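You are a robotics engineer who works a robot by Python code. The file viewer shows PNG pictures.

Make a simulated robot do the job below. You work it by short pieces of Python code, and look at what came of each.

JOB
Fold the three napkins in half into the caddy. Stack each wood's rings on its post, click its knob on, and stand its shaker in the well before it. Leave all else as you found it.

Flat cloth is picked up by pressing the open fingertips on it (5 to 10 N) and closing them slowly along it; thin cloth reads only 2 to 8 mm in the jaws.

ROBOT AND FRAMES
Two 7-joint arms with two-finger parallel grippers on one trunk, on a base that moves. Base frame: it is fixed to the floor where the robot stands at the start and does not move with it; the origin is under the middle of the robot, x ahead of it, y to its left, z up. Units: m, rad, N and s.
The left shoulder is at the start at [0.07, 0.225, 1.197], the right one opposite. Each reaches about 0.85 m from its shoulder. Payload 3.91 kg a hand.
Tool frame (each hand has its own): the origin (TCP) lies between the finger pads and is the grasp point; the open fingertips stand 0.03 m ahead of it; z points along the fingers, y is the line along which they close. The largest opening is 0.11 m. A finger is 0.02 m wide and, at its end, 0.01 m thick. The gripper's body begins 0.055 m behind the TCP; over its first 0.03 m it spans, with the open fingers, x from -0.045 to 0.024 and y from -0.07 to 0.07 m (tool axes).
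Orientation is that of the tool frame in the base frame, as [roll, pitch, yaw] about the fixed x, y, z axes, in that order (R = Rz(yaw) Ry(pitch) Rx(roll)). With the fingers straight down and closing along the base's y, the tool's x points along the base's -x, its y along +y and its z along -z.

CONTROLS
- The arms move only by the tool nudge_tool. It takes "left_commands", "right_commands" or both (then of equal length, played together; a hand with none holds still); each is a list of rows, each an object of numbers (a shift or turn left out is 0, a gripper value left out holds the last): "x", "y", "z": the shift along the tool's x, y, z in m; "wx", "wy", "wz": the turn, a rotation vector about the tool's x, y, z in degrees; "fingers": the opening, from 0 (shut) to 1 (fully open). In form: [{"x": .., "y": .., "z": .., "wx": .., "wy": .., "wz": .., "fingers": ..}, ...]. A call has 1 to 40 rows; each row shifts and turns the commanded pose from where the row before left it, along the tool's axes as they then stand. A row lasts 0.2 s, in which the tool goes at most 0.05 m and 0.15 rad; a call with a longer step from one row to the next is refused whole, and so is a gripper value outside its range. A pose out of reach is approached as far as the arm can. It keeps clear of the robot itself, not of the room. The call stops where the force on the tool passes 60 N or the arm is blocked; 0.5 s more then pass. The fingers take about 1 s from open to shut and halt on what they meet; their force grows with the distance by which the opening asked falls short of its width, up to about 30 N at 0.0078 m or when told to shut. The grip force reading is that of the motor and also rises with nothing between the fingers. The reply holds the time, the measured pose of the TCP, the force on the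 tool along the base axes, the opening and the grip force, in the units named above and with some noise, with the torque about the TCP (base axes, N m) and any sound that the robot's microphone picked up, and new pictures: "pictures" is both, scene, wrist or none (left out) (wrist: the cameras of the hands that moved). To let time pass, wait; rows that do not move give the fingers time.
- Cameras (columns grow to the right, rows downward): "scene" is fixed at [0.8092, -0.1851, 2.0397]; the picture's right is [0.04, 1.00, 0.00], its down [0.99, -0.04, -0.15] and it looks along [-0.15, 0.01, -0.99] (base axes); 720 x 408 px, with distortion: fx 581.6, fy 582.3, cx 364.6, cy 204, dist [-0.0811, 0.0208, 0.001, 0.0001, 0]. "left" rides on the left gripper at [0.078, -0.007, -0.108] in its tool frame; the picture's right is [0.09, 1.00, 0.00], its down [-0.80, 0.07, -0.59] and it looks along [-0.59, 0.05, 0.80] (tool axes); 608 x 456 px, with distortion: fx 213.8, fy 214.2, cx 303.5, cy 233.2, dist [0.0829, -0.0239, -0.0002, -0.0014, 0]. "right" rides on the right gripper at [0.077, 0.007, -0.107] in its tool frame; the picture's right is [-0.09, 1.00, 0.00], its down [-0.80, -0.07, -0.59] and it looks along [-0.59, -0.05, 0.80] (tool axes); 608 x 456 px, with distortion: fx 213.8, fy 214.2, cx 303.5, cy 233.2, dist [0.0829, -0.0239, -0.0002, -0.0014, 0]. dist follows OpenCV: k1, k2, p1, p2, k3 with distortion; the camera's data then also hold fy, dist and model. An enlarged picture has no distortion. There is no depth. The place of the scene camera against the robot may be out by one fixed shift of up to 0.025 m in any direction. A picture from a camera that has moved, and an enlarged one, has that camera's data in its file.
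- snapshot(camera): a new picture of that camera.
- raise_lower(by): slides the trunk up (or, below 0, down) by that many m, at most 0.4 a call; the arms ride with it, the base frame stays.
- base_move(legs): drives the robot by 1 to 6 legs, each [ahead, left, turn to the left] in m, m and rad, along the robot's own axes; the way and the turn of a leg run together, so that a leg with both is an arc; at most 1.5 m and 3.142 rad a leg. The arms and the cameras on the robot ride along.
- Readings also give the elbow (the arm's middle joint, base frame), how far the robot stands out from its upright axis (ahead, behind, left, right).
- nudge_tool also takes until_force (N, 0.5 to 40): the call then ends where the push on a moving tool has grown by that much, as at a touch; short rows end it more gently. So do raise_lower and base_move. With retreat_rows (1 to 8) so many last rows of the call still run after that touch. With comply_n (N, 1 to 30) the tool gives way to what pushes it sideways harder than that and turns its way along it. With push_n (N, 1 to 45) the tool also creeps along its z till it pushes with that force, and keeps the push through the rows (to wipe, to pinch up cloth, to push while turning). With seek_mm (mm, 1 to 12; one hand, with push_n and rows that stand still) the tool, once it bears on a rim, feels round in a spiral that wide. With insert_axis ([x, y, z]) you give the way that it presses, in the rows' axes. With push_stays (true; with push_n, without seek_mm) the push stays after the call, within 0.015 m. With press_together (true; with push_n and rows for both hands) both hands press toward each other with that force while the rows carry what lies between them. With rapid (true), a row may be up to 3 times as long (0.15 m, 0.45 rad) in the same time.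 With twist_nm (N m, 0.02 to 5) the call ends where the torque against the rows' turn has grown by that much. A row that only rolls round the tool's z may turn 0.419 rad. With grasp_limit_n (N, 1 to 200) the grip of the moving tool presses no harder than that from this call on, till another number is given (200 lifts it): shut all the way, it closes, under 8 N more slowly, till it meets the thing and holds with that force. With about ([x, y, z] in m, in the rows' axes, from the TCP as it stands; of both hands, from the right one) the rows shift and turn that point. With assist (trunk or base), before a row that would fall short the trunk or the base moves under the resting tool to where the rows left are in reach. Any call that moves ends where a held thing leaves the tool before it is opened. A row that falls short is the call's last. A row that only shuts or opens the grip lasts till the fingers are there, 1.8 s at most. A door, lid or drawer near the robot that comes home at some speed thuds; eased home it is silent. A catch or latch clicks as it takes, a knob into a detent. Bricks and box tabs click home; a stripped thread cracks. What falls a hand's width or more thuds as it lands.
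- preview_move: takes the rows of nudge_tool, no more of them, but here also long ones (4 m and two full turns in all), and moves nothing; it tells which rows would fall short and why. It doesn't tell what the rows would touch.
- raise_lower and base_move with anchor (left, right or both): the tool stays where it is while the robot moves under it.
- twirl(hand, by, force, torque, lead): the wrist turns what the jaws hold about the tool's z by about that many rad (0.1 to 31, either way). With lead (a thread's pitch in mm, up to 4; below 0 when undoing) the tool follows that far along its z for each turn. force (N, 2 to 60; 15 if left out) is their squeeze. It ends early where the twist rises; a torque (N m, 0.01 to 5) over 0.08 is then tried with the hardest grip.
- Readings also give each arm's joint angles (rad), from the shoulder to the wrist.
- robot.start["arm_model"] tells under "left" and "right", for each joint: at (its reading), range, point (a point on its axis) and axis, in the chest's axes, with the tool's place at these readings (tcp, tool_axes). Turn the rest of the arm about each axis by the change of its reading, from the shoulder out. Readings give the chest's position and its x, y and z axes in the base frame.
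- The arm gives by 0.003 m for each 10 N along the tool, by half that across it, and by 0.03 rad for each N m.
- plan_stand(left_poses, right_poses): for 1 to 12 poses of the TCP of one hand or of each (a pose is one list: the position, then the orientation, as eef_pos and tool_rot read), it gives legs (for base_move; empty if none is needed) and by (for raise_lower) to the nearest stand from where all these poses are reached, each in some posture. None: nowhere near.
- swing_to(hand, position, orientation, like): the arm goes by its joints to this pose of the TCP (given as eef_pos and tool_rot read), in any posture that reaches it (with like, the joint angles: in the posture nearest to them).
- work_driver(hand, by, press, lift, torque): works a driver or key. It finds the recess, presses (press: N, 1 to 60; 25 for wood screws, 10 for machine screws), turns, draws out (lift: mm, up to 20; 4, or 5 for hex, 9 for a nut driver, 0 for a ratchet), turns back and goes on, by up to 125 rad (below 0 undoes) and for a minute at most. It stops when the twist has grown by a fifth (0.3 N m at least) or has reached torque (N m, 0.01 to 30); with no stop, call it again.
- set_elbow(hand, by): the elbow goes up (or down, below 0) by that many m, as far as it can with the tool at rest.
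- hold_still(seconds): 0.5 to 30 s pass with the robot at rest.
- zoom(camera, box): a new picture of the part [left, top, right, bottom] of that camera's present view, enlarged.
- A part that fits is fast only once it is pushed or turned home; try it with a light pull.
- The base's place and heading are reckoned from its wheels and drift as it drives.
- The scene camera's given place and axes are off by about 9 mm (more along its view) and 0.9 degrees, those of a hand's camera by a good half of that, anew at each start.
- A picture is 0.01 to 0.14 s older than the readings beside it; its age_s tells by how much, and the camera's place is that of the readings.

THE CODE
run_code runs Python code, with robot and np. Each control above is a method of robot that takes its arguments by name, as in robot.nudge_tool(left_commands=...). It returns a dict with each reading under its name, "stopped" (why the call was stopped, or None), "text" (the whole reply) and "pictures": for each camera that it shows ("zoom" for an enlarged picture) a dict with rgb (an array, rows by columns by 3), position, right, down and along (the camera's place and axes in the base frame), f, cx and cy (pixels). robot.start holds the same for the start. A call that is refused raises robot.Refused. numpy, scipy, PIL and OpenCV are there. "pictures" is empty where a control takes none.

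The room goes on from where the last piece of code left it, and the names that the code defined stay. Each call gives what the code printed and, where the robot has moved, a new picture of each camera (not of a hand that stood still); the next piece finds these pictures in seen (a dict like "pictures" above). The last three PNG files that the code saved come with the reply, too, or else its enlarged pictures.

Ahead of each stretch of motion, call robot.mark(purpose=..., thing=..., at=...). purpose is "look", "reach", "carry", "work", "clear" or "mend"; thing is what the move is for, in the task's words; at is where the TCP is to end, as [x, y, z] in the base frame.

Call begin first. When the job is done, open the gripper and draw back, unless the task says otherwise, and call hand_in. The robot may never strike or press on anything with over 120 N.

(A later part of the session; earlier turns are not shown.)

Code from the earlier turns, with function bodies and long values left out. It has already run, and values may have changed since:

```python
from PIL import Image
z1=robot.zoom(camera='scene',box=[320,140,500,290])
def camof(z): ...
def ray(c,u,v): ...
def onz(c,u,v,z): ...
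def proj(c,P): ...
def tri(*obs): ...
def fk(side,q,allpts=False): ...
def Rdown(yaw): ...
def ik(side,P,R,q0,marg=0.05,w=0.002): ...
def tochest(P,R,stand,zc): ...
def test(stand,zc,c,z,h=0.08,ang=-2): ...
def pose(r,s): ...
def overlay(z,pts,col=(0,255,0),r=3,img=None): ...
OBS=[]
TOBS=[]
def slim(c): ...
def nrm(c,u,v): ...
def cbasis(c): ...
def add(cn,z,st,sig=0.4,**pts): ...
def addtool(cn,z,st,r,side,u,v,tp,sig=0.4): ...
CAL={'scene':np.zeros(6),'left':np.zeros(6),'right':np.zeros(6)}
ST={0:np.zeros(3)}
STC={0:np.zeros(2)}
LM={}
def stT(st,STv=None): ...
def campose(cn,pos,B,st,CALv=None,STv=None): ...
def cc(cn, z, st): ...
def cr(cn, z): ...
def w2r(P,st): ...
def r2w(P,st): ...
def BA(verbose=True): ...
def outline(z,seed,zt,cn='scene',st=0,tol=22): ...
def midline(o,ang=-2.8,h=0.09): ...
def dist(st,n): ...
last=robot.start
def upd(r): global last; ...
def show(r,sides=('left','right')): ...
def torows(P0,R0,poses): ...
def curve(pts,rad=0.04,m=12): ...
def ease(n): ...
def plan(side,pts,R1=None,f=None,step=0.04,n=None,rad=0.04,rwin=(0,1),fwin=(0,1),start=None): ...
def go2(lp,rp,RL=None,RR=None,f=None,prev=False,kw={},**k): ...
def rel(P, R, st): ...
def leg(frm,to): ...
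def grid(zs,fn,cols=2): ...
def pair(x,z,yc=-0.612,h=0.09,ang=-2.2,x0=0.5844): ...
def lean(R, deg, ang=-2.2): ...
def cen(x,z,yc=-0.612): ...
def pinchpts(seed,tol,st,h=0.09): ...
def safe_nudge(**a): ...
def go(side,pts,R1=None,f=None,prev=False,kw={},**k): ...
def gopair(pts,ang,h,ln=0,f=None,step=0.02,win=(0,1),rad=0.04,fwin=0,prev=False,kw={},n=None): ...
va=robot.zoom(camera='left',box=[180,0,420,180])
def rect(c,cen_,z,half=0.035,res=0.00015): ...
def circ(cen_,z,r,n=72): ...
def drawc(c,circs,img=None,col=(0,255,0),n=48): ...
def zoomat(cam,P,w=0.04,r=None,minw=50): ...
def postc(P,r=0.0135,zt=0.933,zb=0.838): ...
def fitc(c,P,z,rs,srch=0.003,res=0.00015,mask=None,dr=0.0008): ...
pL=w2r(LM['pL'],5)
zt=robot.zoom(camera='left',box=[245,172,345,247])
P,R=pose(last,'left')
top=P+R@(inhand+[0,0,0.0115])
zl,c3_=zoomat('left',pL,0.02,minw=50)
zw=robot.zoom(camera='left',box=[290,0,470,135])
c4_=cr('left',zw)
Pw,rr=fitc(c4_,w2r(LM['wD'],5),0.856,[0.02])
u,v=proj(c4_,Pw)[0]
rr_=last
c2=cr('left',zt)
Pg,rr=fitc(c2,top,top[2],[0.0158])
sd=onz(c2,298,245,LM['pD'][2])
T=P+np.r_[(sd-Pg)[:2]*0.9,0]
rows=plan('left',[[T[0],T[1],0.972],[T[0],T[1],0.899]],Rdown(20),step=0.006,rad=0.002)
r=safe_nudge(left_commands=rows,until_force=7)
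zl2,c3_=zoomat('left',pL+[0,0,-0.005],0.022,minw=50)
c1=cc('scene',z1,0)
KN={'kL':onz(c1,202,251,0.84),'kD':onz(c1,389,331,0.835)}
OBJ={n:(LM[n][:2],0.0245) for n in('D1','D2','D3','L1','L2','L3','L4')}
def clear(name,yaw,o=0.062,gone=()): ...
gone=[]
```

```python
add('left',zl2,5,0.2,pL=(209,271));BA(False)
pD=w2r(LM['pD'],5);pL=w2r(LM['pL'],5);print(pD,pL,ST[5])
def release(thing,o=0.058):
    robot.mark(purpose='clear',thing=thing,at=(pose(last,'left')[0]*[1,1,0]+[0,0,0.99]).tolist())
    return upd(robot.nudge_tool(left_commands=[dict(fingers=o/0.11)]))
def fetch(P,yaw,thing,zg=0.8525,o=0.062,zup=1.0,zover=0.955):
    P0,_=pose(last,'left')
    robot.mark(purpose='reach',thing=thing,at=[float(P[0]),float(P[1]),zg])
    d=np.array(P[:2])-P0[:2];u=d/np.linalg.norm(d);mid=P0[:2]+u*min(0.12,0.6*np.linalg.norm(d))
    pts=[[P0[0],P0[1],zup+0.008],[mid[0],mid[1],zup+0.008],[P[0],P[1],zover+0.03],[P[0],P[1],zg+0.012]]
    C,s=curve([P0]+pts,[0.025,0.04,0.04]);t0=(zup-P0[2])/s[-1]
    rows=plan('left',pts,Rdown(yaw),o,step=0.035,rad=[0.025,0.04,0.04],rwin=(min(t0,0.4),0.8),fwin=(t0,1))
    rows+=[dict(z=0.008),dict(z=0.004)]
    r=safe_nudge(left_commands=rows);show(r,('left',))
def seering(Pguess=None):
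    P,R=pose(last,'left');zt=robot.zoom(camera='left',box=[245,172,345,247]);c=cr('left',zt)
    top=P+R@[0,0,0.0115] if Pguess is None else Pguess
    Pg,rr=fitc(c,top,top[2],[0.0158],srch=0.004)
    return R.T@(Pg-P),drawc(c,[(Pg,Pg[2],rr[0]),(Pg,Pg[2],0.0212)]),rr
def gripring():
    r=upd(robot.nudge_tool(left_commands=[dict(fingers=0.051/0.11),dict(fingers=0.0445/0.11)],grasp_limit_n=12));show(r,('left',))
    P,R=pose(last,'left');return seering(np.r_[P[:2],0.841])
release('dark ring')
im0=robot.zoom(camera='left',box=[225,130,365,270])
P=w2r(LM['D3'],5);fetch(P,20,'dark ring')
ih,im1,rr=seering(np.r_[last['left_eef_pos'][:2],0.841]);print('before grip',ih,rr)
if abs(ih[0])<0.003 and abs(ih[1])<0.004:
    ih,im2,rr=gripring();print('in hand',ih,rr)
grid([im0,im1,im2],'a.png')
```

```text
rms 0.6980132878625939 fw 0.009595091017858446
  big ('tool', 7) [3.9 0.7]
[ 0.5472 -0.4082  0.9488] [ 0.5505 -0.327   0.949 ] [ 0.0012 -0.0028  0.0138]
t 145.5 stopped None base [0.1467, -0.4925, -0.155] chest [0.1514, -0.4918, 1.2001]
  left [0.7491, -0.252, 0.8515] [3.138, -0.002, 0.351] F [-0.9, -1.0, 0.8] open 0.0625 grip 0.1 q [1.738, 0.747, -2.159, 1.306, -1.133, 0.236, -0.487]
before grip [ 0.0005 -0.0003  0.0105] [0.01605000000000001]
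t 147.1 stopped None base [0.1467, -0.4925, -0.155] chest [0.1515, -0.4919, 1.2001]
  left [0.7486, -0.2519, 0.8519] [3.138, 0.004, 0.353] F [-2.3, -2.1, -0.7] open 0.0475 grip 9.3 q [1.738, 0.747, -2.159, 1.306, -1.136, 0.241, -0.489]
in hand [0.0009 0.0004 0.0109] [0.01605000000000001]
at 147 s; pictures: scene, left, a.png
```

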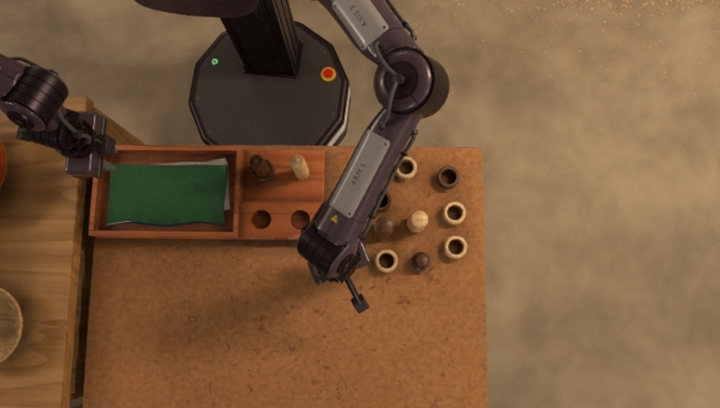

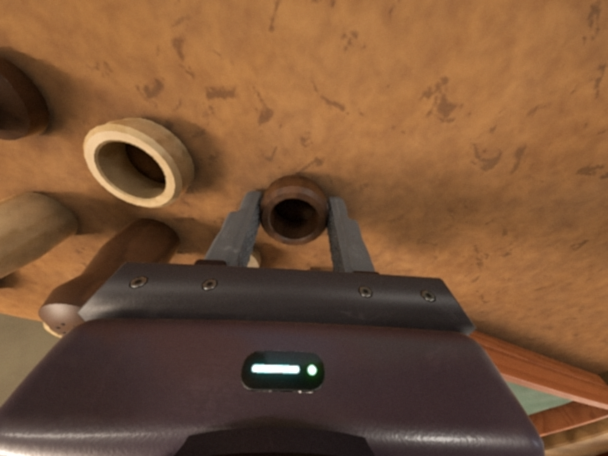

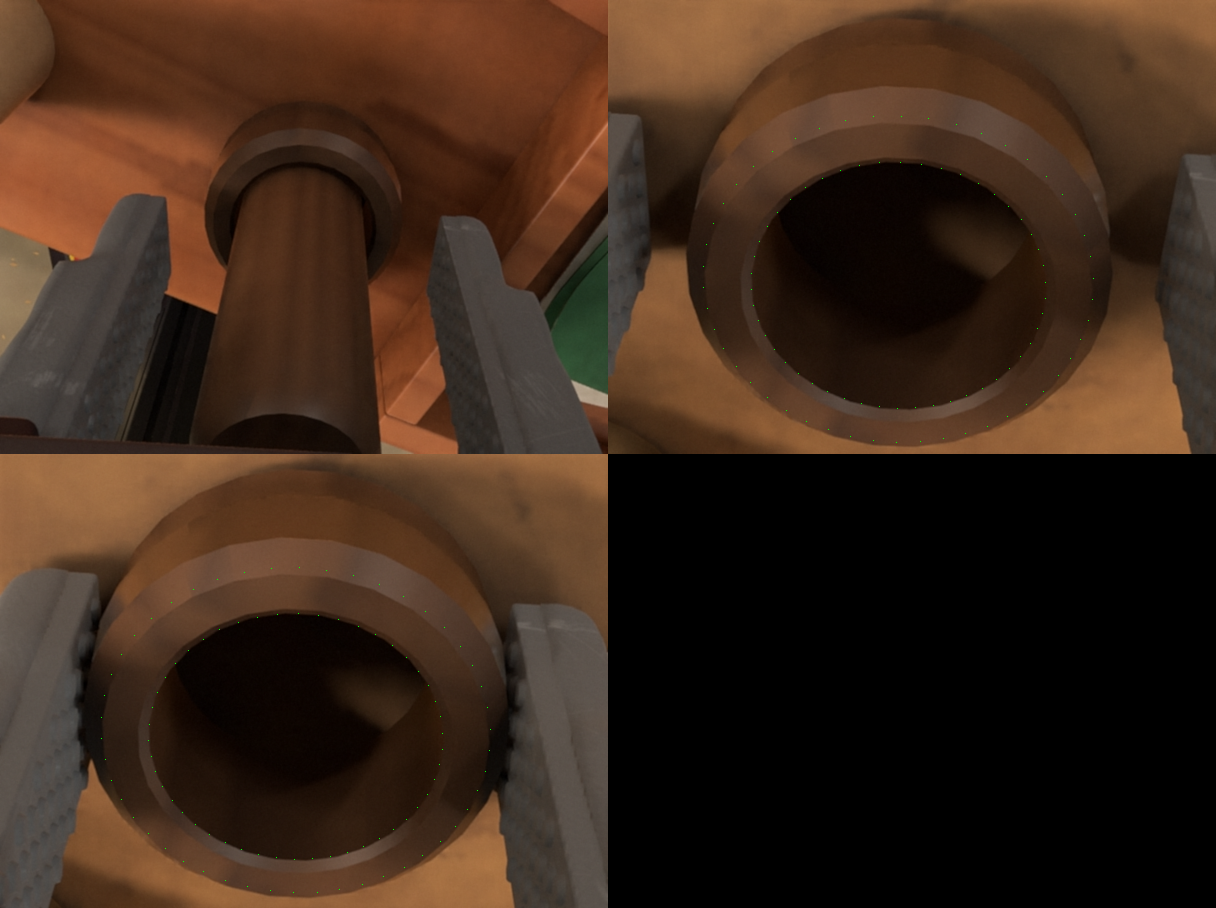

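```python
POST={'D':np.array([0.5468,-0.408]),'L':np.array([0.5503,-0.327])}
def toPost(w,ih,yaw,thing,zend,zstop=0.975):
    Ry=Rdown(yaw);T=POST[w]-(Ry@[ih[0],ih[1],0])[:2];P0,_=pose(last,'left')
    robot.mark(purpose='carry',thing=thing,at=[float(T[0]),float(T[1]),zend])
    d=T-P0[:2];L=np.linalg.norm(d);u=d/L;mid=P0[:2]+u*min(0.05,0.3*L)
    pts=[[P0[0],P0[1],0.955],[mid[0],mid[1],1.008],[T[0],T[1],1.008],[T[0],T[1],zstop]]
    r=go('left',pts,Ry,step=0.035,rad=[0.03,0.03,0.016],rwin=(0.25,0.85))
    ih2,im,rr=seering();P,R=pose(last,'left');print('in hand now',ih2)
    return T,ih2,im
def slide(T,yaw,zend):
    P,_=pose(last,'left')
    rows=plan('left',[[T[0],T[1],P[2]-0.003],[T[0],T[1],zend]],Rdown(yaw),step=0.006,rad=0.002,rwin=(0,0.1)) if False else None
    n=int(np.ceil((P[2]-0.002-zend)/0.005));Ry=Rdown(yaw)
    poses=[(np.array([T[0],T[1],z]),Ry,None) for z in np.linspace(P[2]-0.002,zend,n+1)]
    r=safe_nudge(left_commands=torows(*pose(last,'left'),poses),until_force=7);show(r,('left',));return r
T,ih2,im1=toPost('D',ih,20,'dark ring',0.897)
assert np.linalg.norm((ih2-ih)[:2])<0.0015
r=slide(T,20,0.897)
im2=robot.zoom(camera='left',box=[225,130,365,270]);ims=[im1,im2]
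if r['stopped'] is None:
    release('dark ring');ims.append(robot.zoom(camera='left',box=[225,130,365,270]))
    fetch(w2r(LM['D2'],5),20,'dark ring')
    ih,im3,rr=seering(np.r_[last['left_eef_pos'][:2],0.841]);print('before grip',ih,rr)
    if abs(ih[0])<0.003 and abs(ih[1])<0.004:
        ih,im3,rr=gripring();print('in hand',ih,rr)
    ims.append(im3)
grid(ims,'a.png')
```

```text
t 150.4 stopped None base [0.1467, -0.4925, -0.155] chest [0.1506, -0.4924, 1.2008]
  left [0.5442, -0.4074, 0.9742] [3.142, -0.002, 0.344] F [-0.2, -2.6, -1.1] open 0.0475 grip 9.6 q [2.182, 0.679, -2.108, 2.213, -1.192, 0.291, 0.393]
in hand now [0.0005 0.0005 0.0115]
t 154.2 stopped None base [0.1467, -0.4925, -0.155] chest [0.1509, -0.4925, 1.2003]
  left [0.5469, -0.4078, 0.897] [-3.14, -0.002, 0.352] F [-0.4, -1.8, 0.6] open 0.0475 grip 9.9 q [2.007, 0.625, -2.21, 2.149, -1.075, 0.094, 0.374]
t 158.9 stopped None base [0.1467, -0.4925, -0.155] chest [0.1507, -0.4911, 1.2001]
  left [0.615, -0.1668, 0.8519] [3.14, 0.0, 0.353] F [-3.0, -1.4, 1.3] open 0.0625 grip 0.0 q [1.874, 1.292, -2.208, 1.836, -1.213, -0.01, -0.545]
before grip [ 0.0007 -0.0004  0.0109] [0.01605000000000001]
t 160.2 stopped None base [0.1467, -0.4925, -0.155] chest [0.1503, -0.4913, 1.2002]
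  left [0.6154, -0.1665, 0.8526] [3.136, 0.0, 0.346] F [-2.9, -1.5, 0.7] open 0.0465 grip 6.9 q [1.874, 1.295, -2.208, 1.834, -1.211, -0.009, -0.559]
in hand [0.0008 0.0004 0.0116] [0.01605000000000001]
at 160 s; pictures: scene, left, a.png
```

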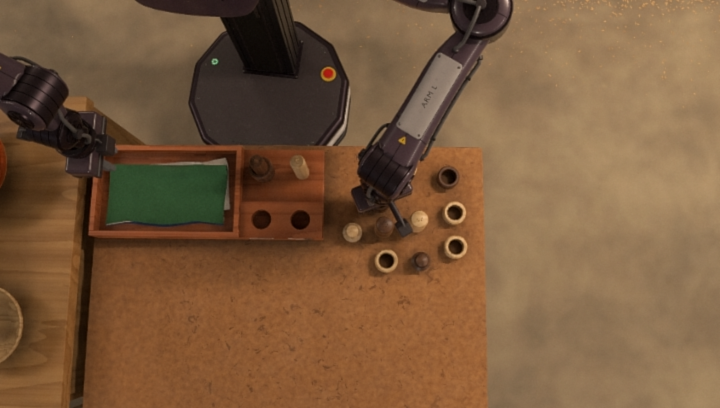

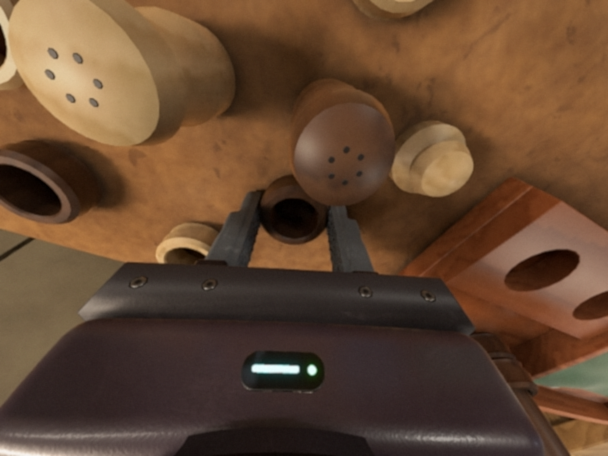

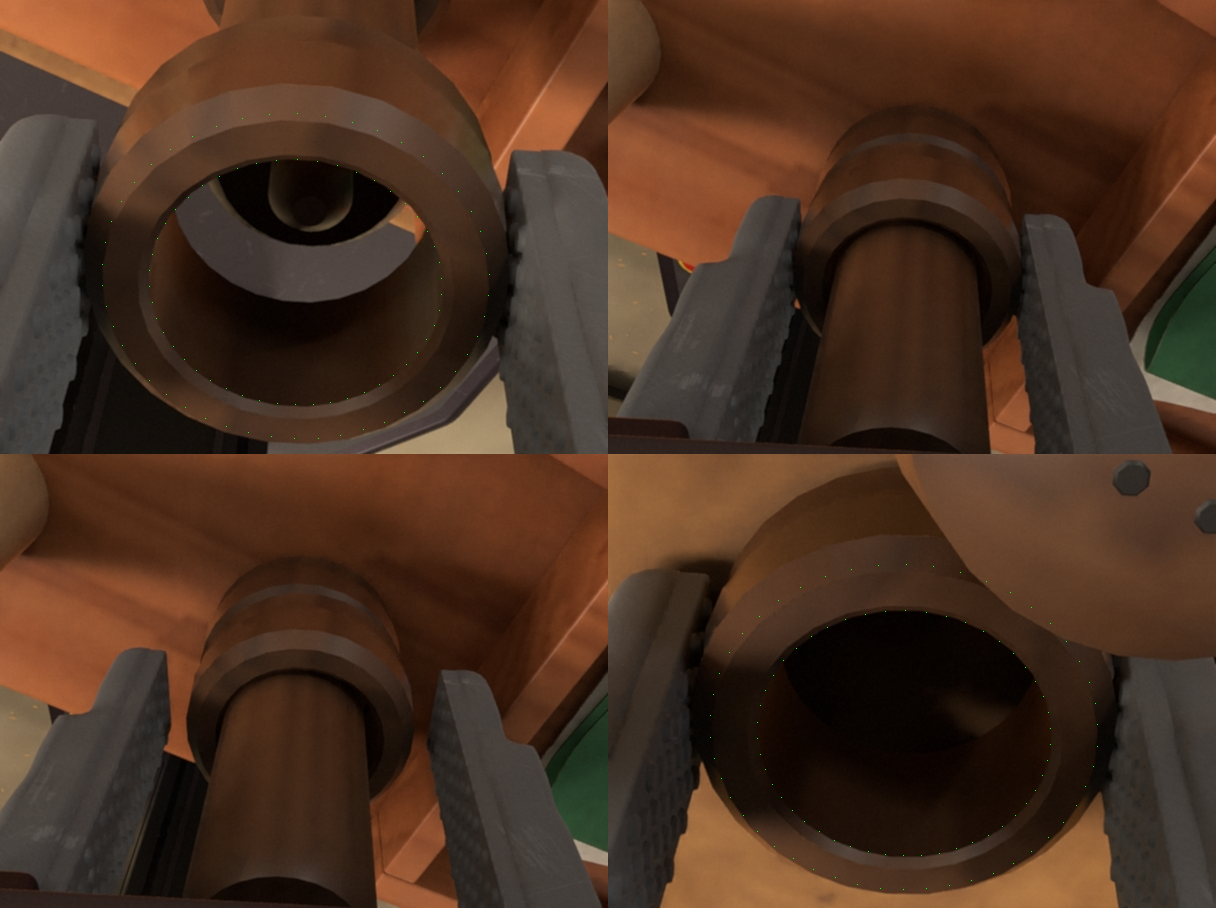

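```python
ua=robot.zoom(camera='left',box=[270,60,490,225]);ub=robot.zoom(camera='left',box=[0,0,250,188]);grid([ua,ub],'b.png')
def cycle(w,yaw,thing,zend,nxt=None,nyaw=20,nthing=None):
    global ih
    T,ih2,im1=toPost(w,ih,yaw,thing,zend);ims=[im1]
    try:
        assert np.linalg.norm((ih2-ih)[:2])<0.0015
        r=slide(T,yaw,zend)
        assert r['stopped'] is None or r['left_eef_pos'][2]<zend+0.004
        ims.append(robot.zoom(camera='left',box=[225,130,365,270]))
        release(thing);ims.append(robot.zoom(camera='left',box=[225,130,365,270]))
        if nxt:
            fetch(w2r(LM[nxt],5),nyaw,nthing)
            ih,im3,rr=seering(np.r_[last['left_eef_pos'][:2],0.841]);print('before grip',ih,rr)
            if abs(ih[0])<0.003 and abs(ih[1])<0.004:
                ih,im3,rr=gripring();print('in hand',ih,rr)
            ims.append(im3)
    finally: grid(ims,'a.png')
cycle('D',20,'dark ring',0.915,'D1',20,'dark ring')
```

```text
t 164.1 stopped None base [0.1467, -0.4925, -0.155] chest [0.1506, -0.4925, 1.1999]
  left [0.5463, -0.4091, 0.9731] [-3.138, -0.004, 0.347] F [-1.4, -3.6, 0.6] open 0.0465 grip 6.6 q [2.178, 0.67, -2.105, 2.203, -1.194, 0.293, 0.393]
in hand now [0.0008 0.0003 0.0115]
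t 167.6 stopped stopped in row 13 (left hand): the force on the tool changed by as much as was asked; the commanded pose now lies on the row's line, as far along as the tool got base [0.1467, -0.4925, -0.155] chest [0.1504, -0.4924, 1.2004]
  left [0.5456, -0.408, 0.9174] [3.14, 0.0, 0.353] F [-0.4, -0.3, 3.3] open 0.0455 grip 3.5 q [2.053, 0.644, -2.183, 2.173, -1.105, 0.143, 0.382]
Traceback (most recent call last):
  File "code63", line 19, in <module>
    cycle('D',20,'dark ring',0.915,'D1',20,'dark ring')
    ~~~~~^^^^^^^^^^^^^^^^^^^^^^^^^^^^^^^^^^^^^^^^^^^^^^
  File "code63", line 13, in cycle
    fetch(w2r(LM[nxt],5),nyaw,nthing)
    ~~~~~^^^^^^^^^^^^^^^^^^^^^^^^^^^^
  File "code61", line 15, in fetch
    r=safe_nudge(left_commands=rows);show(r,('left',))
  File "code34", line 5, in safe_nudge
    if 'every row is in reach' not in t: raise RuntimeError(t)
                                         ^^^^^^^^^^^^^^^^^^^^^
RuntimeError: left hand would fall short: row 10, 11, 12, 13, 14, 15 (row 10: joint 3, 5 at its end (1 is at the shoulder); short by 0.034 m and 0.0 rad; another posture of the arm reaches the last pose; with assist the robot looks for a place from which the rows are in reach)
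at 168 s; pictures: scene, left, b.png, a.png
```

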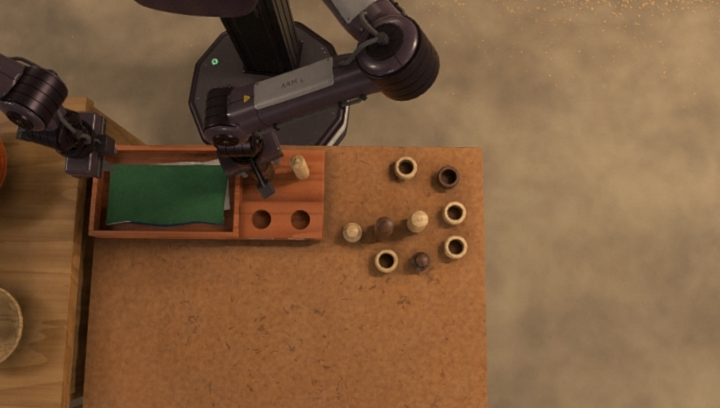

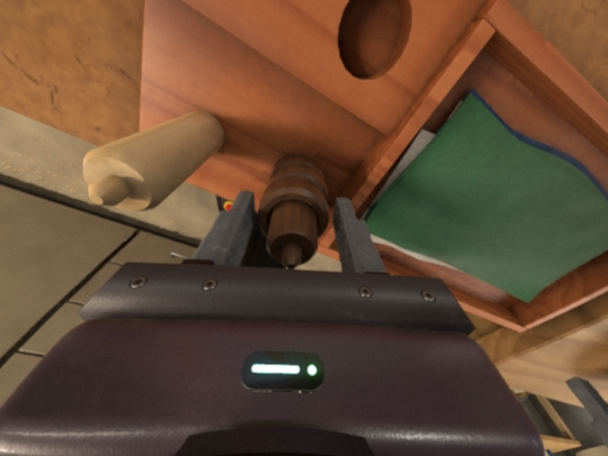

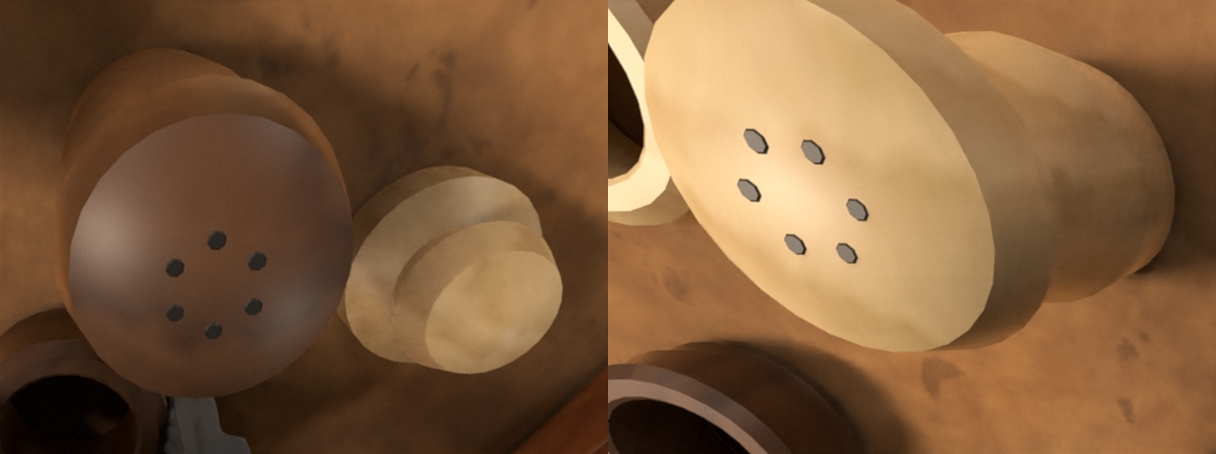

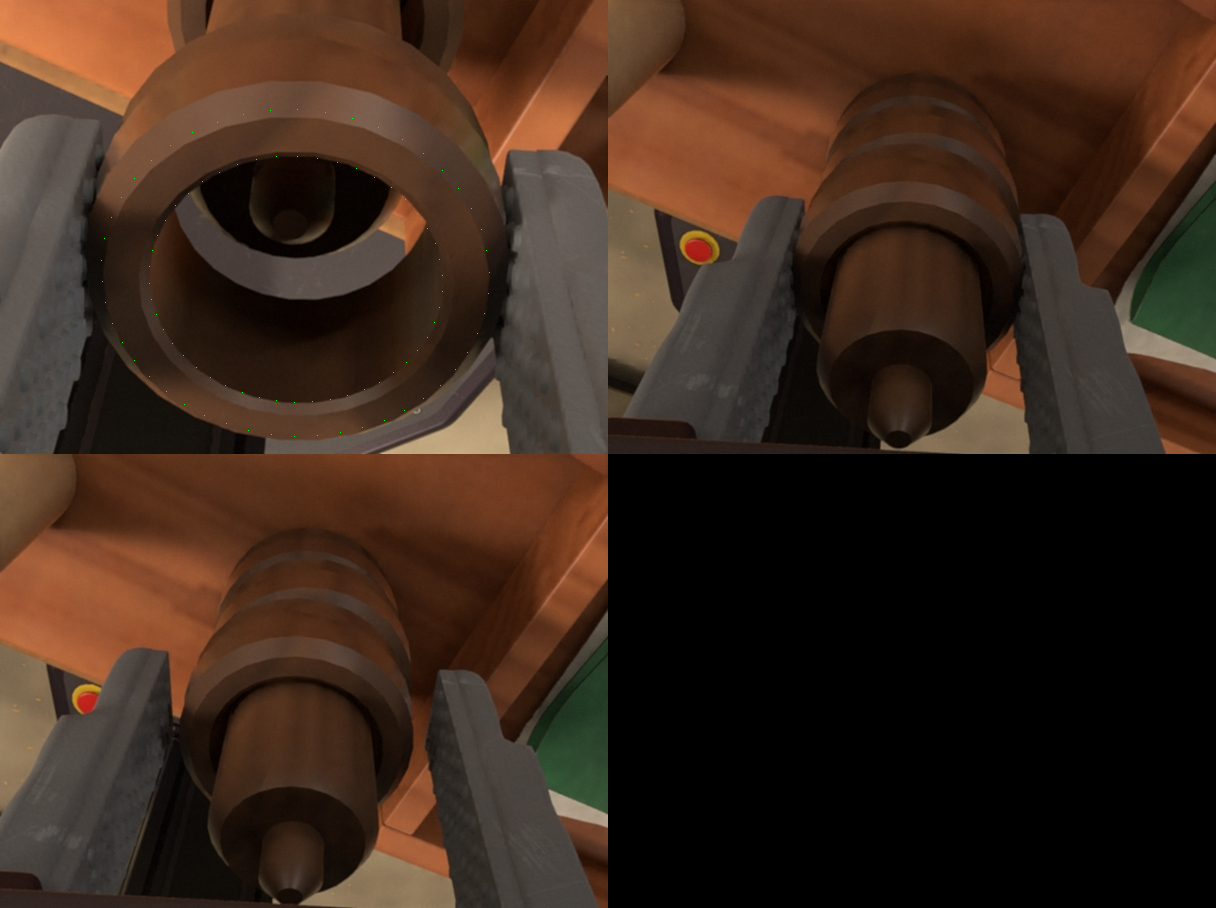

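```python
P0,R0=pose(last,'left')
def prevshift(name,sh,yaw=20,zover=0.985):
    P=w2r(LM[name],5)-sh;Q=np.r_[POST['D' if name[0]=='D' else 'L'],0]-np.r_[sh[:2],0]
    up=1.008-sh[2]
    pts=[[P0[0],P0[1],up],[P[0],P[1],zover-sh[2]],[P[0],P[1],0.8525-sh[2]],[P[0]+1e-3,P[1],0.955-sh[2]],[Q[0],Q[1],up]]
    rows=plan('left',pts,Rdown(yaw),step=0.045,rad=0.02)
    return robot.preview_move(left_commands=rows)['text'][:130]
for sh in ([0,0,0],[0,0,0.07],[0.016,0.10,0],[0.016,0.10,0.05],[0.02,0.13,0]):
    for n in ('D1','L1','L2','L3'):
        print(sh,n,prevshift(n,np.array(sh)))
```

```text
[0, 0, 0] D1 left hand would fall short: row 8, 9, 10, 11, 12, 26 (row 8: joint 3, 5 at its end (1 is at the shoulder); short by 0.035 m and 0.
[0, 0, 0] L1 left hand would fall short: row 8, 9, 10 (row 8: joint 3, 5 at its end (1 is at the shoulder); short by 0.046 m and 0.0 rad; anoth
[0, 0, 0] L2 left hand would fall short: row 9, 10, 11, 12 (row 9: joint 3, 5 at its end (1 is at the shoulder); short by 0.023 m and 0.0 rad; 
[0, 0, 0] L3 every row is in reach
[0, 0, 0.07] D1 left hand would fall short: row 8, 9, 10 (row 8: joint 3, 5 at its end (1 is at the shoulder); short by 0.038 m and 0.0 rad; anoth
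[0, 0, 0.07] L1 left hand would fall short: row 7, 8 (row 7: joint 3, 5 at its end (1 is at the shoulder); short by 0.012 m and 0.0 rad; another p
[0, 0, 0.07] L2 every row is in reach
[0, 0, 0.07] L3 every row is in reach
[0.016, 0.1, 0] D1 left hand would fall short: row 8, 9 (row 8: joint 3, 5 at its end (1 is at the shoulder); short by 0.034 m and 0.0 rad; another p
[0.016, 0.1, 0] L1 left hand would fall short: row 7 (row 7: joint 3, 5 at its end (1 is at the shoulder); short by 0.004 m and 0.0 rad; another post
[0.016, 0.1, 0] L2 every row is in reach
[0.016, 0.1, 0] L3 every row is in reach
[0.016, 0.1, 0.05] D1 left hand would fall short: row 7, 8 (row 7: joint 3, 5 at its end (1 is at the shoulder); short by 0.006 m and 0.0 rad; another p
[0.016, 0.1, 0.05] L1 every row is in reach
[0.016, 0.1, 0.05] L2 every row is in reach
[0.016, 0.1, 0.05] L3 every row is in reach
[0.02, 0.13, 0] D1 left hand would fall short: row 8, 9, 23 (row 8: joint 3, 5 at its end (1 is at the shoulder); short by 0.04 m and 0.0 rad; anothe
[0.02, 0.13, 0] L1 every row is in reach
[0.02, 0.13, 0] L2 every row is in reach
[0.02, 0.13, 0] L3 every row is in reach
at 168 s; pictures: scene
```

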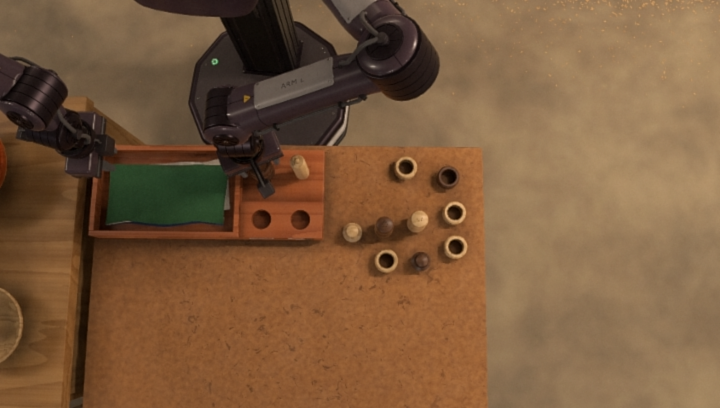

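```python
P0,R0=pose(last,'left')
robot.mark(purpose='clear',thing='dark ring',at=[P0[0],P0[1],1.005])
r=go('left',[[P0[0],P0[1],1.005]],step=0.03)
b0=np.array(last['robot x, y, heading'])
robot.mark(purpose='reach',thing='dark ring',at=[0.52,-0.2,1.005])
r=upd(robot.base_move(legs=[leg(b0,(0.125,-0.29,b0[2]))],anchor='right'));show(r);print(r['text'][-300:])
ta=robot.zoom(camera='left',box=[330,60,590,260]);tb=robot.zoom(camera='left',box=[30,0,370,255]);grid([ta,tb],'a.png')
```

```text
t 169.5 stopped None base [0.1467, -0.4925, -0.155] chest [0.1503, -0.4925, 1.2013]
  left [0.5457, -0.4082, 1.0059] [3.138, 0.0, 0.353] F [-1.4, -2.5, -1.6] open 0.0575 grip 0.2 q [2.244, 0.695, -2.063, 2.21, -1.237, 0.379, 0.391]
t 174.2 stopped None base [0.1212, -0.2983, -0.156] chest [0.1282, -0.2976, 1.2005]
  left [0.524, -0.2142, 1.0055] [3.14, 0.0, 0.349] F [-0.4, -1.0, -1.0] open 0.0575 grip 0.1 q [2.244, 0.695, -2.063, 2.208, -1.239, 0.382, 0.389]
  right [0.533, -0.6989, 0.975] [-3.138, -0.002, -1.62] F [0.7, 1.4, 1.3] open 0.024 grip 0.0 q [2.232, 1.005, -2.307, 1.819, -1.335, 0.281, 0.609]
]
right_elbow: [0.262, -0.794, 1.297]
trunk travel left (down, up): [-0.696, 0.244]
robot x, y, heading: [0.1212, -0.2983, -0.156]
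stands out: [0.53, 0.26, 0.48, 0.55]
chest position: [0.1282, -0.2976, 1.2005]
chest axes: [[0.9874, -0.1579, -0.0038], [0.1579, 0.9874, 0.0011], [0.0036, -0.0017, 1.0]]
at 174 s; pictures: scene, right, left, a.png
```

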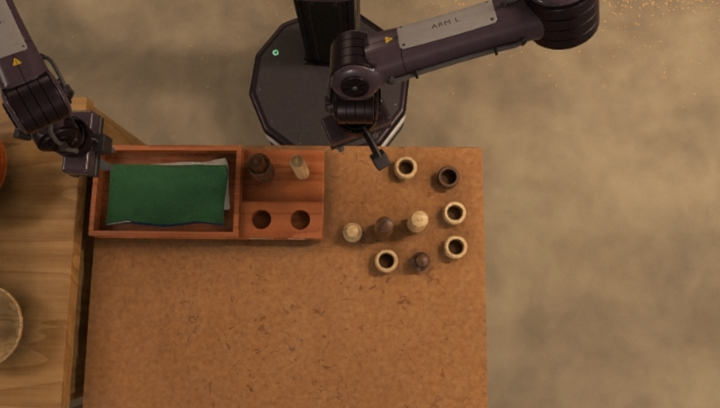

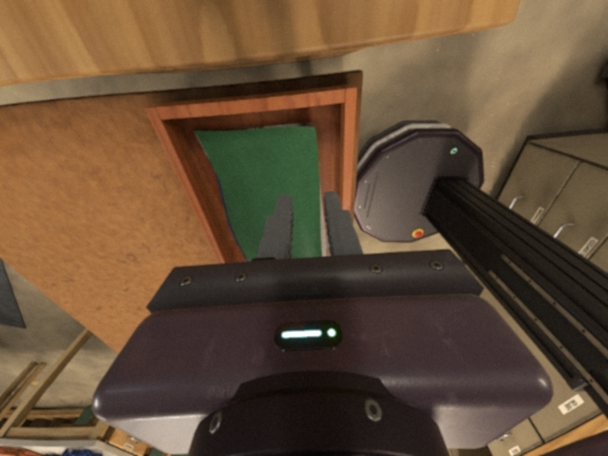

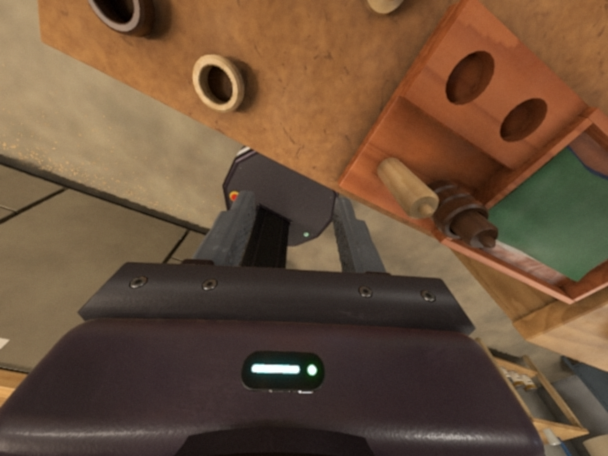

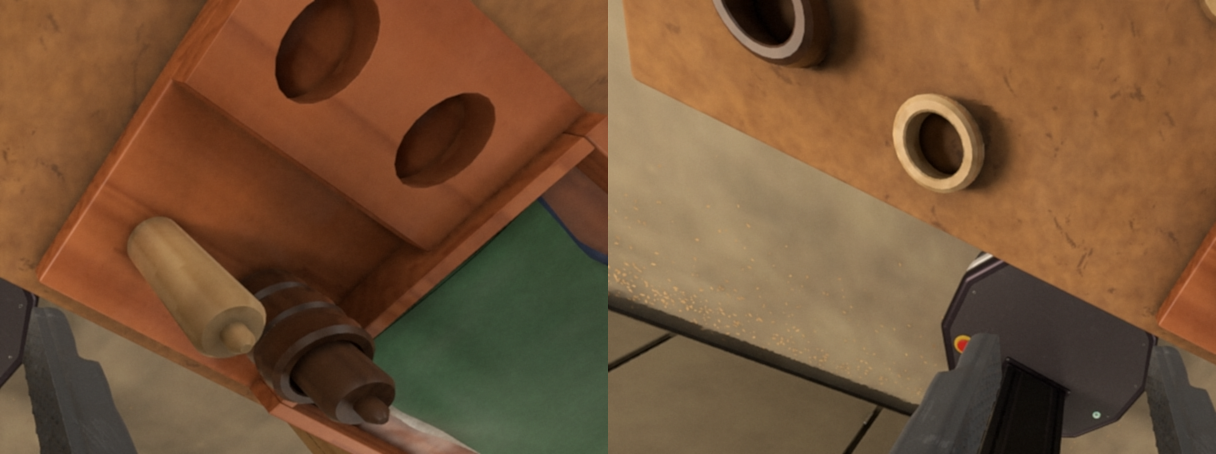

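```python
tc_=robot.zoom(camera='left',box=[405,175,515,258])
ST[6]=ST[5].copy();STC[6]=STC[5].copy()
def fitadd(z,st,name,zz_,r_,srch=0.012,sig=0.4):
    c=cr('left',z);P=w2r(LM[name],st)
    P1,rr=fitc(c,P,zz_,[r_],srch=srch,res=0.00025);u,v=proj(c,P1)[0];print(name,P1-P,rr);add('left',z,st,sig,**{name:(u,v)})
    return (P1,zz_,rr[0])
c1=[fitadd(ta,6,'wD',0.8555,0.0202),fitadd(ta,6,'wL',0.8555,0.0202)];c2_=[fitadd(tb,6,'L1',0.841,0.016)]
grid([drawc(cr('left',ta),c1),drawc(cr('left',tb),c2_),tc_],'a.png')
```

```text
wD [ 0.0011 -0.0043 -0.    ] [0.02015]
wL [ 0.001  -0.0041 -0.0002] [0.02015]
L1 [ 0.     -0.0022  0.    ] [0.0157]
at 174 s; pictures: a.png
```

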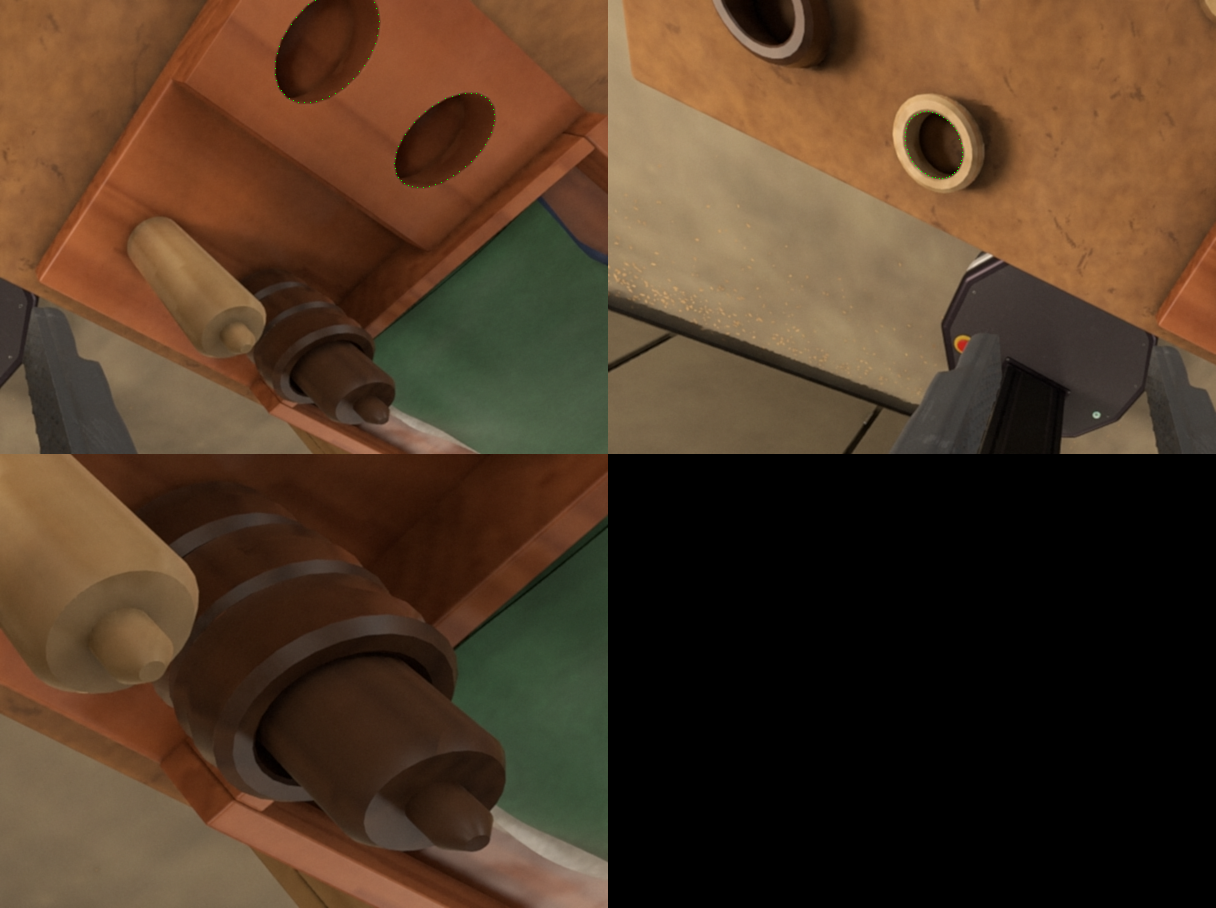

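```python
add('left',tc_,6,0.25,pL=(152,218),pD=(476,389))
add('left',ua,5,0.3,shD=(215.2,286.7));add('left',ub,5,0.3,shL=(194.7,198.3))
BA(False);print(ST[5],ST[6],CAL['left']);SN=6
print({k:w2r(LM[k],6) for k in('pD','pL','shD','shL','wD','wL')},{k:w2r(LM[k],5) for k in('pD','pL')})
POST={'D':w2r(LM['pD'],6)[:2],'L':w2r(LM['pL'],6)[:2]}
def getring(n,yaw,thing,**k):
    global ih
    fetch(w2r(LM[n],SN),yaw,thing,**k)
    ih,im3,rr=seering(np.r_[last['left_eef_pos'][:2],0.841]);print('before grip',ih,rr)
    if abs(ih[0])<0.003 and abs(ih[1])<0.004:
        ih,im3,rr=gripring();print('in hand',ih,rr)
    return im3
P=w2r(LM['D1'],6)
robot.mark(purpose='reach',thing='dark ring',at=[P[0],P[1],0.8525])
rows=plan('left',[[P[0],P[1],0.975],[P[0],P[1],0.8645]],Rdown(20),0.062,step=0.035,rad=0.05)+[dict(z=0.008),dict(z=0.004)]
r=safe_nudge(left_commands=rows);show(r,('left',))
ih,im3,rr=seering(np.r_[last['left_eef_pos'][:2],0.841]);print('before grip',ih,rr)
if abs(ih[0])<0.003 and abs(ih[1])<0.004:
    ih,im3,rr=gripring();print('in hand',ih,rr)
im3.save('a.png')
```

```text
rms 0.7127892482930759 fw 0.009599076584213172
  big ('tool', 7) [3.5 0.7]
  big ('tool', 9) [-3.1  0.5]
[ 0.0013 -0.0049  0.0153] [0.0001 0.0004 0.0128] [ 0.0067 -0.0022 -0.0006 -0.0084 -0.0033  0.0066]
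{'pD': array([ 0.5484, -0.4126,  0.9494]), 'pL': array([ 0.5519, -0.332 ,  0.9497]), 'shD': array([ 0.6751, -0.1656,  0.8967]), 'shL': array([ 0.6657, -0.0967,  0.8966]), 'wD': array([ 0.6504, -0.4161,  0.8557]), 'wL': array([ 0.6537, -0.3359,  0.8559])} {'pD': array([ 0.5475, -0.4083,  0.9494]), 'pL': array([ 0.5512, -0.3277,  0.9497])}
t 177.0 stopped None base [0.1212, -0.2984, -0.156] chest [0.1283, -0.2962, 1.1987]
  left [0.5709, -0.0241, 0.8525] [3.142, 0.002, 0.349] F [-0.4, -1.9, 0.6] open 0.0625 grip 0.0 q [1.888, 1.223, -2.232, 1.974, -1.196, -0.04, -0.354]
before grip [0.0007 0.0007 0.0115] [0.01605000000000001]
t 178.6 stopped None base [0.1212, -0.2984, -0.156] chest [0.1283, -0.2962, 1.1988]
  left [0.5709, -0.0242, 0.8524] [3.142, 0.002, 0.349] F [-1.5, -0.8, 1.1] open 0.0455 grip 3.7 q [1.888, 1.223, -2.231, 1.976, -1.194, -0.042, -0.354]
in hand [0.0008 0.0004 0.0114] [0.01605000000000001]
at 179 s; pictures: scene, left, a.png
```

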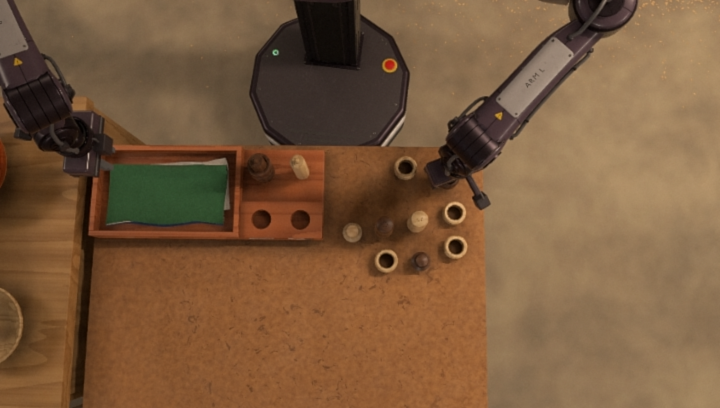

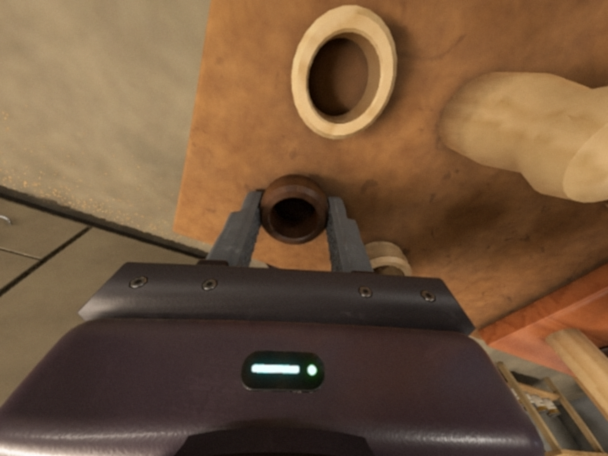

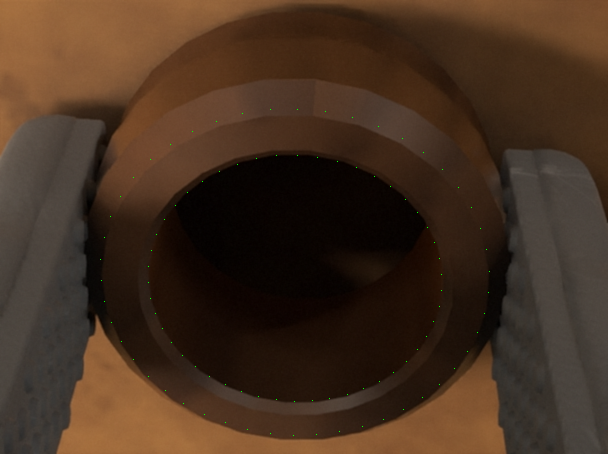

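```python
def gripring():
    r=upd(robot.nudge_tool(left_commands=[dict(fingers=0.051/0.11),dict(fingers=0.042/0.11)],grasp_limit_n=12));show(r,('left',))
    P,R=pose(last,'left');return seering(np.r_[P[:2],0.841])
def toPost(w,ih,yaw,thing,zend,zstop=0.975,f=None):
    Ry=Rdown(yaw);T=POST[w]-(Ry@[ih[0],ih[1],0])[:2];P0,_=pose(last,'left')
    robot.mark(purpose='carry',thing=thing,at=[float(T[0]),float(T[1]),zend])
    d=T-P0[:2];L=np.linalg.norm(d);u=d/L;mid=P0[:2]+u*max(0.3*L,L-0.16)
    pts=[[P0[0],P0[1],0.96],[mid[0],mid[1],1.008],[T[0],T[1],1.008],[T[0],T[1],zstop+0.006]]
    rows=plan('left',pts,Ry,f,step=0.035,rad=[0.03,0.04,0.016],rwin=(0.25,0.85))+[dict(z=0.004),dict(z=0.002)]
    r=safe_nudge(left_commands=rows);show(r,('left',))
    ih2,im,rr=seering();print('in hand now',ih2)
    return T,ih2,im
T,ih2,im1=toPost('D',ih,20,'dark ring',0.942,f=0.042)
zt=robot.zoom(camera='left',box=[245,172,345,247]);c2=cr('left',zt);pD=w2r(LM['pD'],6)
im=Image.fromarray(np.clip((c2['rgb']/255.)**0.55*300,0,255).astype(np.uint8))
drawc(c2,[(pD,pD[2],0.002),(pD,0.937,0.012)],img=im).save('a.png');print(proj(c2,pD),T)
```

```text
t 183.5 stopped None base [0.1212, -0.2984, -0.156] chest [0.1285, -0.2984, 1.2005]
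  left [0.5479, -0.4121, 0.975] [3.142, 0.002, 0.349] F [-1.8, -1.5, 0.9] open 0.0452 grip 11.2 q [2.005, 0.051, -1.932, 1.632, -1.204, 0.41, 0.517]
in hand now [0.0009 0.0004 0.0115]
[[301.3446 224.5299]] [ 0.5475 -0.4125]
at 183 s; pictures: scene, left, a.png
```

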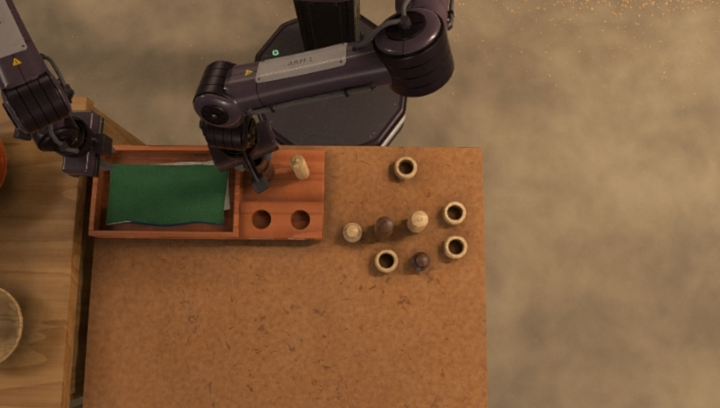

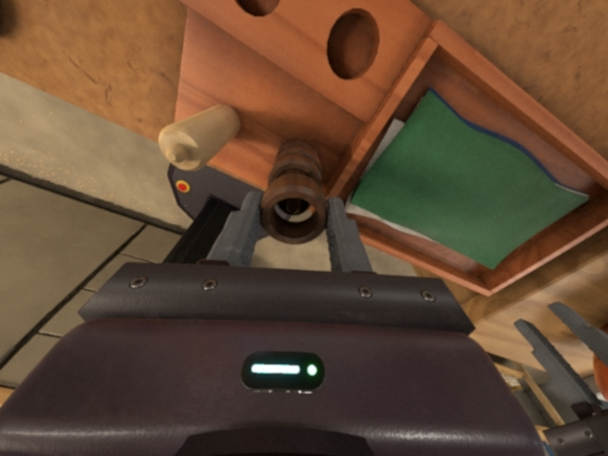

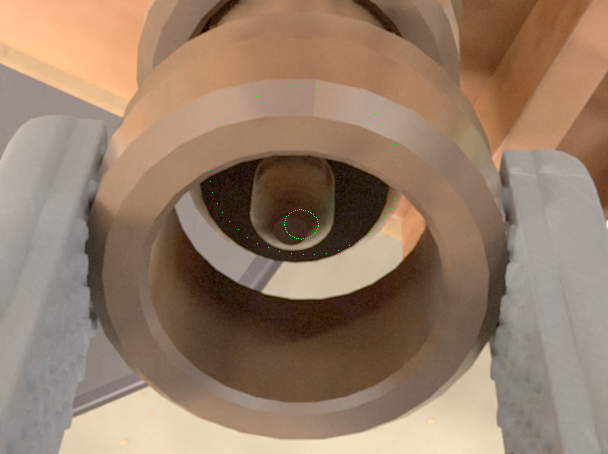

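```python
sd=onz(c2,290,231,0.9494);dlt=sd[:2]-POST['D'];print(sd,dlt)
add('left',zt,6,0.2,pD=(290,231))
POST['D']=sd[:2];POST['L']=POST['L']+dlt
zl3,c3_=zoomat('left',np.r_[POST['L'],0.9494],0.02,minw=50)
im0=drawc(c3_,[(POST['L'],0.9494,0.002),(POST['L'],0.937,0.012)])
T=POST['D']-(Rdown(20)@[ih2[0],ih2[1],0])[:2]
r=slide(T,20,0.9425)
im1=robot.zoom(camera='left',box=[225,130,365,270]);ims=[im0,im1]
assert r['stopped'] is None or r['left_eef_pos'][2]<0.946
release('dark ring');ims.append(robot.zoom(camera='left',box=[225,130,365,270]))
ims.append(getring('L1',20,'light ring'))
grid(ims,'a.png')
```

```text
[ 0.5471 -0.4117  0.9494] [-0.0014  0.0009]
t 185.4 stopped None base [0.1212, -0.2984, -0.156] chest [0.128, -0.2984, 1.2]
  left [0.5454, -0.4117, 0.9441] [-3.14, 0.002, 0.349] F [-1.8, -1.0, 6.4] open 0.0452 grip 10.8 q [1.96, 0.033, -1.979, 1.634, -1.152, 0.361, 0.536]
t 191.2 stopped None base [0.1212, -0.2984, -0.156] chest [0.1283, -0.2965, 1.1994]
  left [0.5481, -0.1138, 0.8512] [-3.14, -0.003, 0.349] F [-2.2, -1.8, 0.6] open 0.0622 grip 0.1 q [1.803, 0.997, -2.154, 2.077, -1.171, -0.079, -0.035]
before grip [-0.0002 -0.0002  0.0102] [0.01605000000000001]
t 193.1 stopped None base [0.1212, -0.2984, -0.156] chest [0.1284, -0.2965, 1.1994]
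  left [0.5478, -0.1136, 0.8508] [3.14, -0.004, 0.349] F [-2.2, -1.7, 0.0] open 0.0457 grip 11.6 q [1.801, 1.002, -2.152, 2.079, -1.168, -0.08, -0.038]
in hand [0.0001 0.0006 0.0098] [0.01605000000000001]
at 193 s; pictures: scene, left, a.png
```

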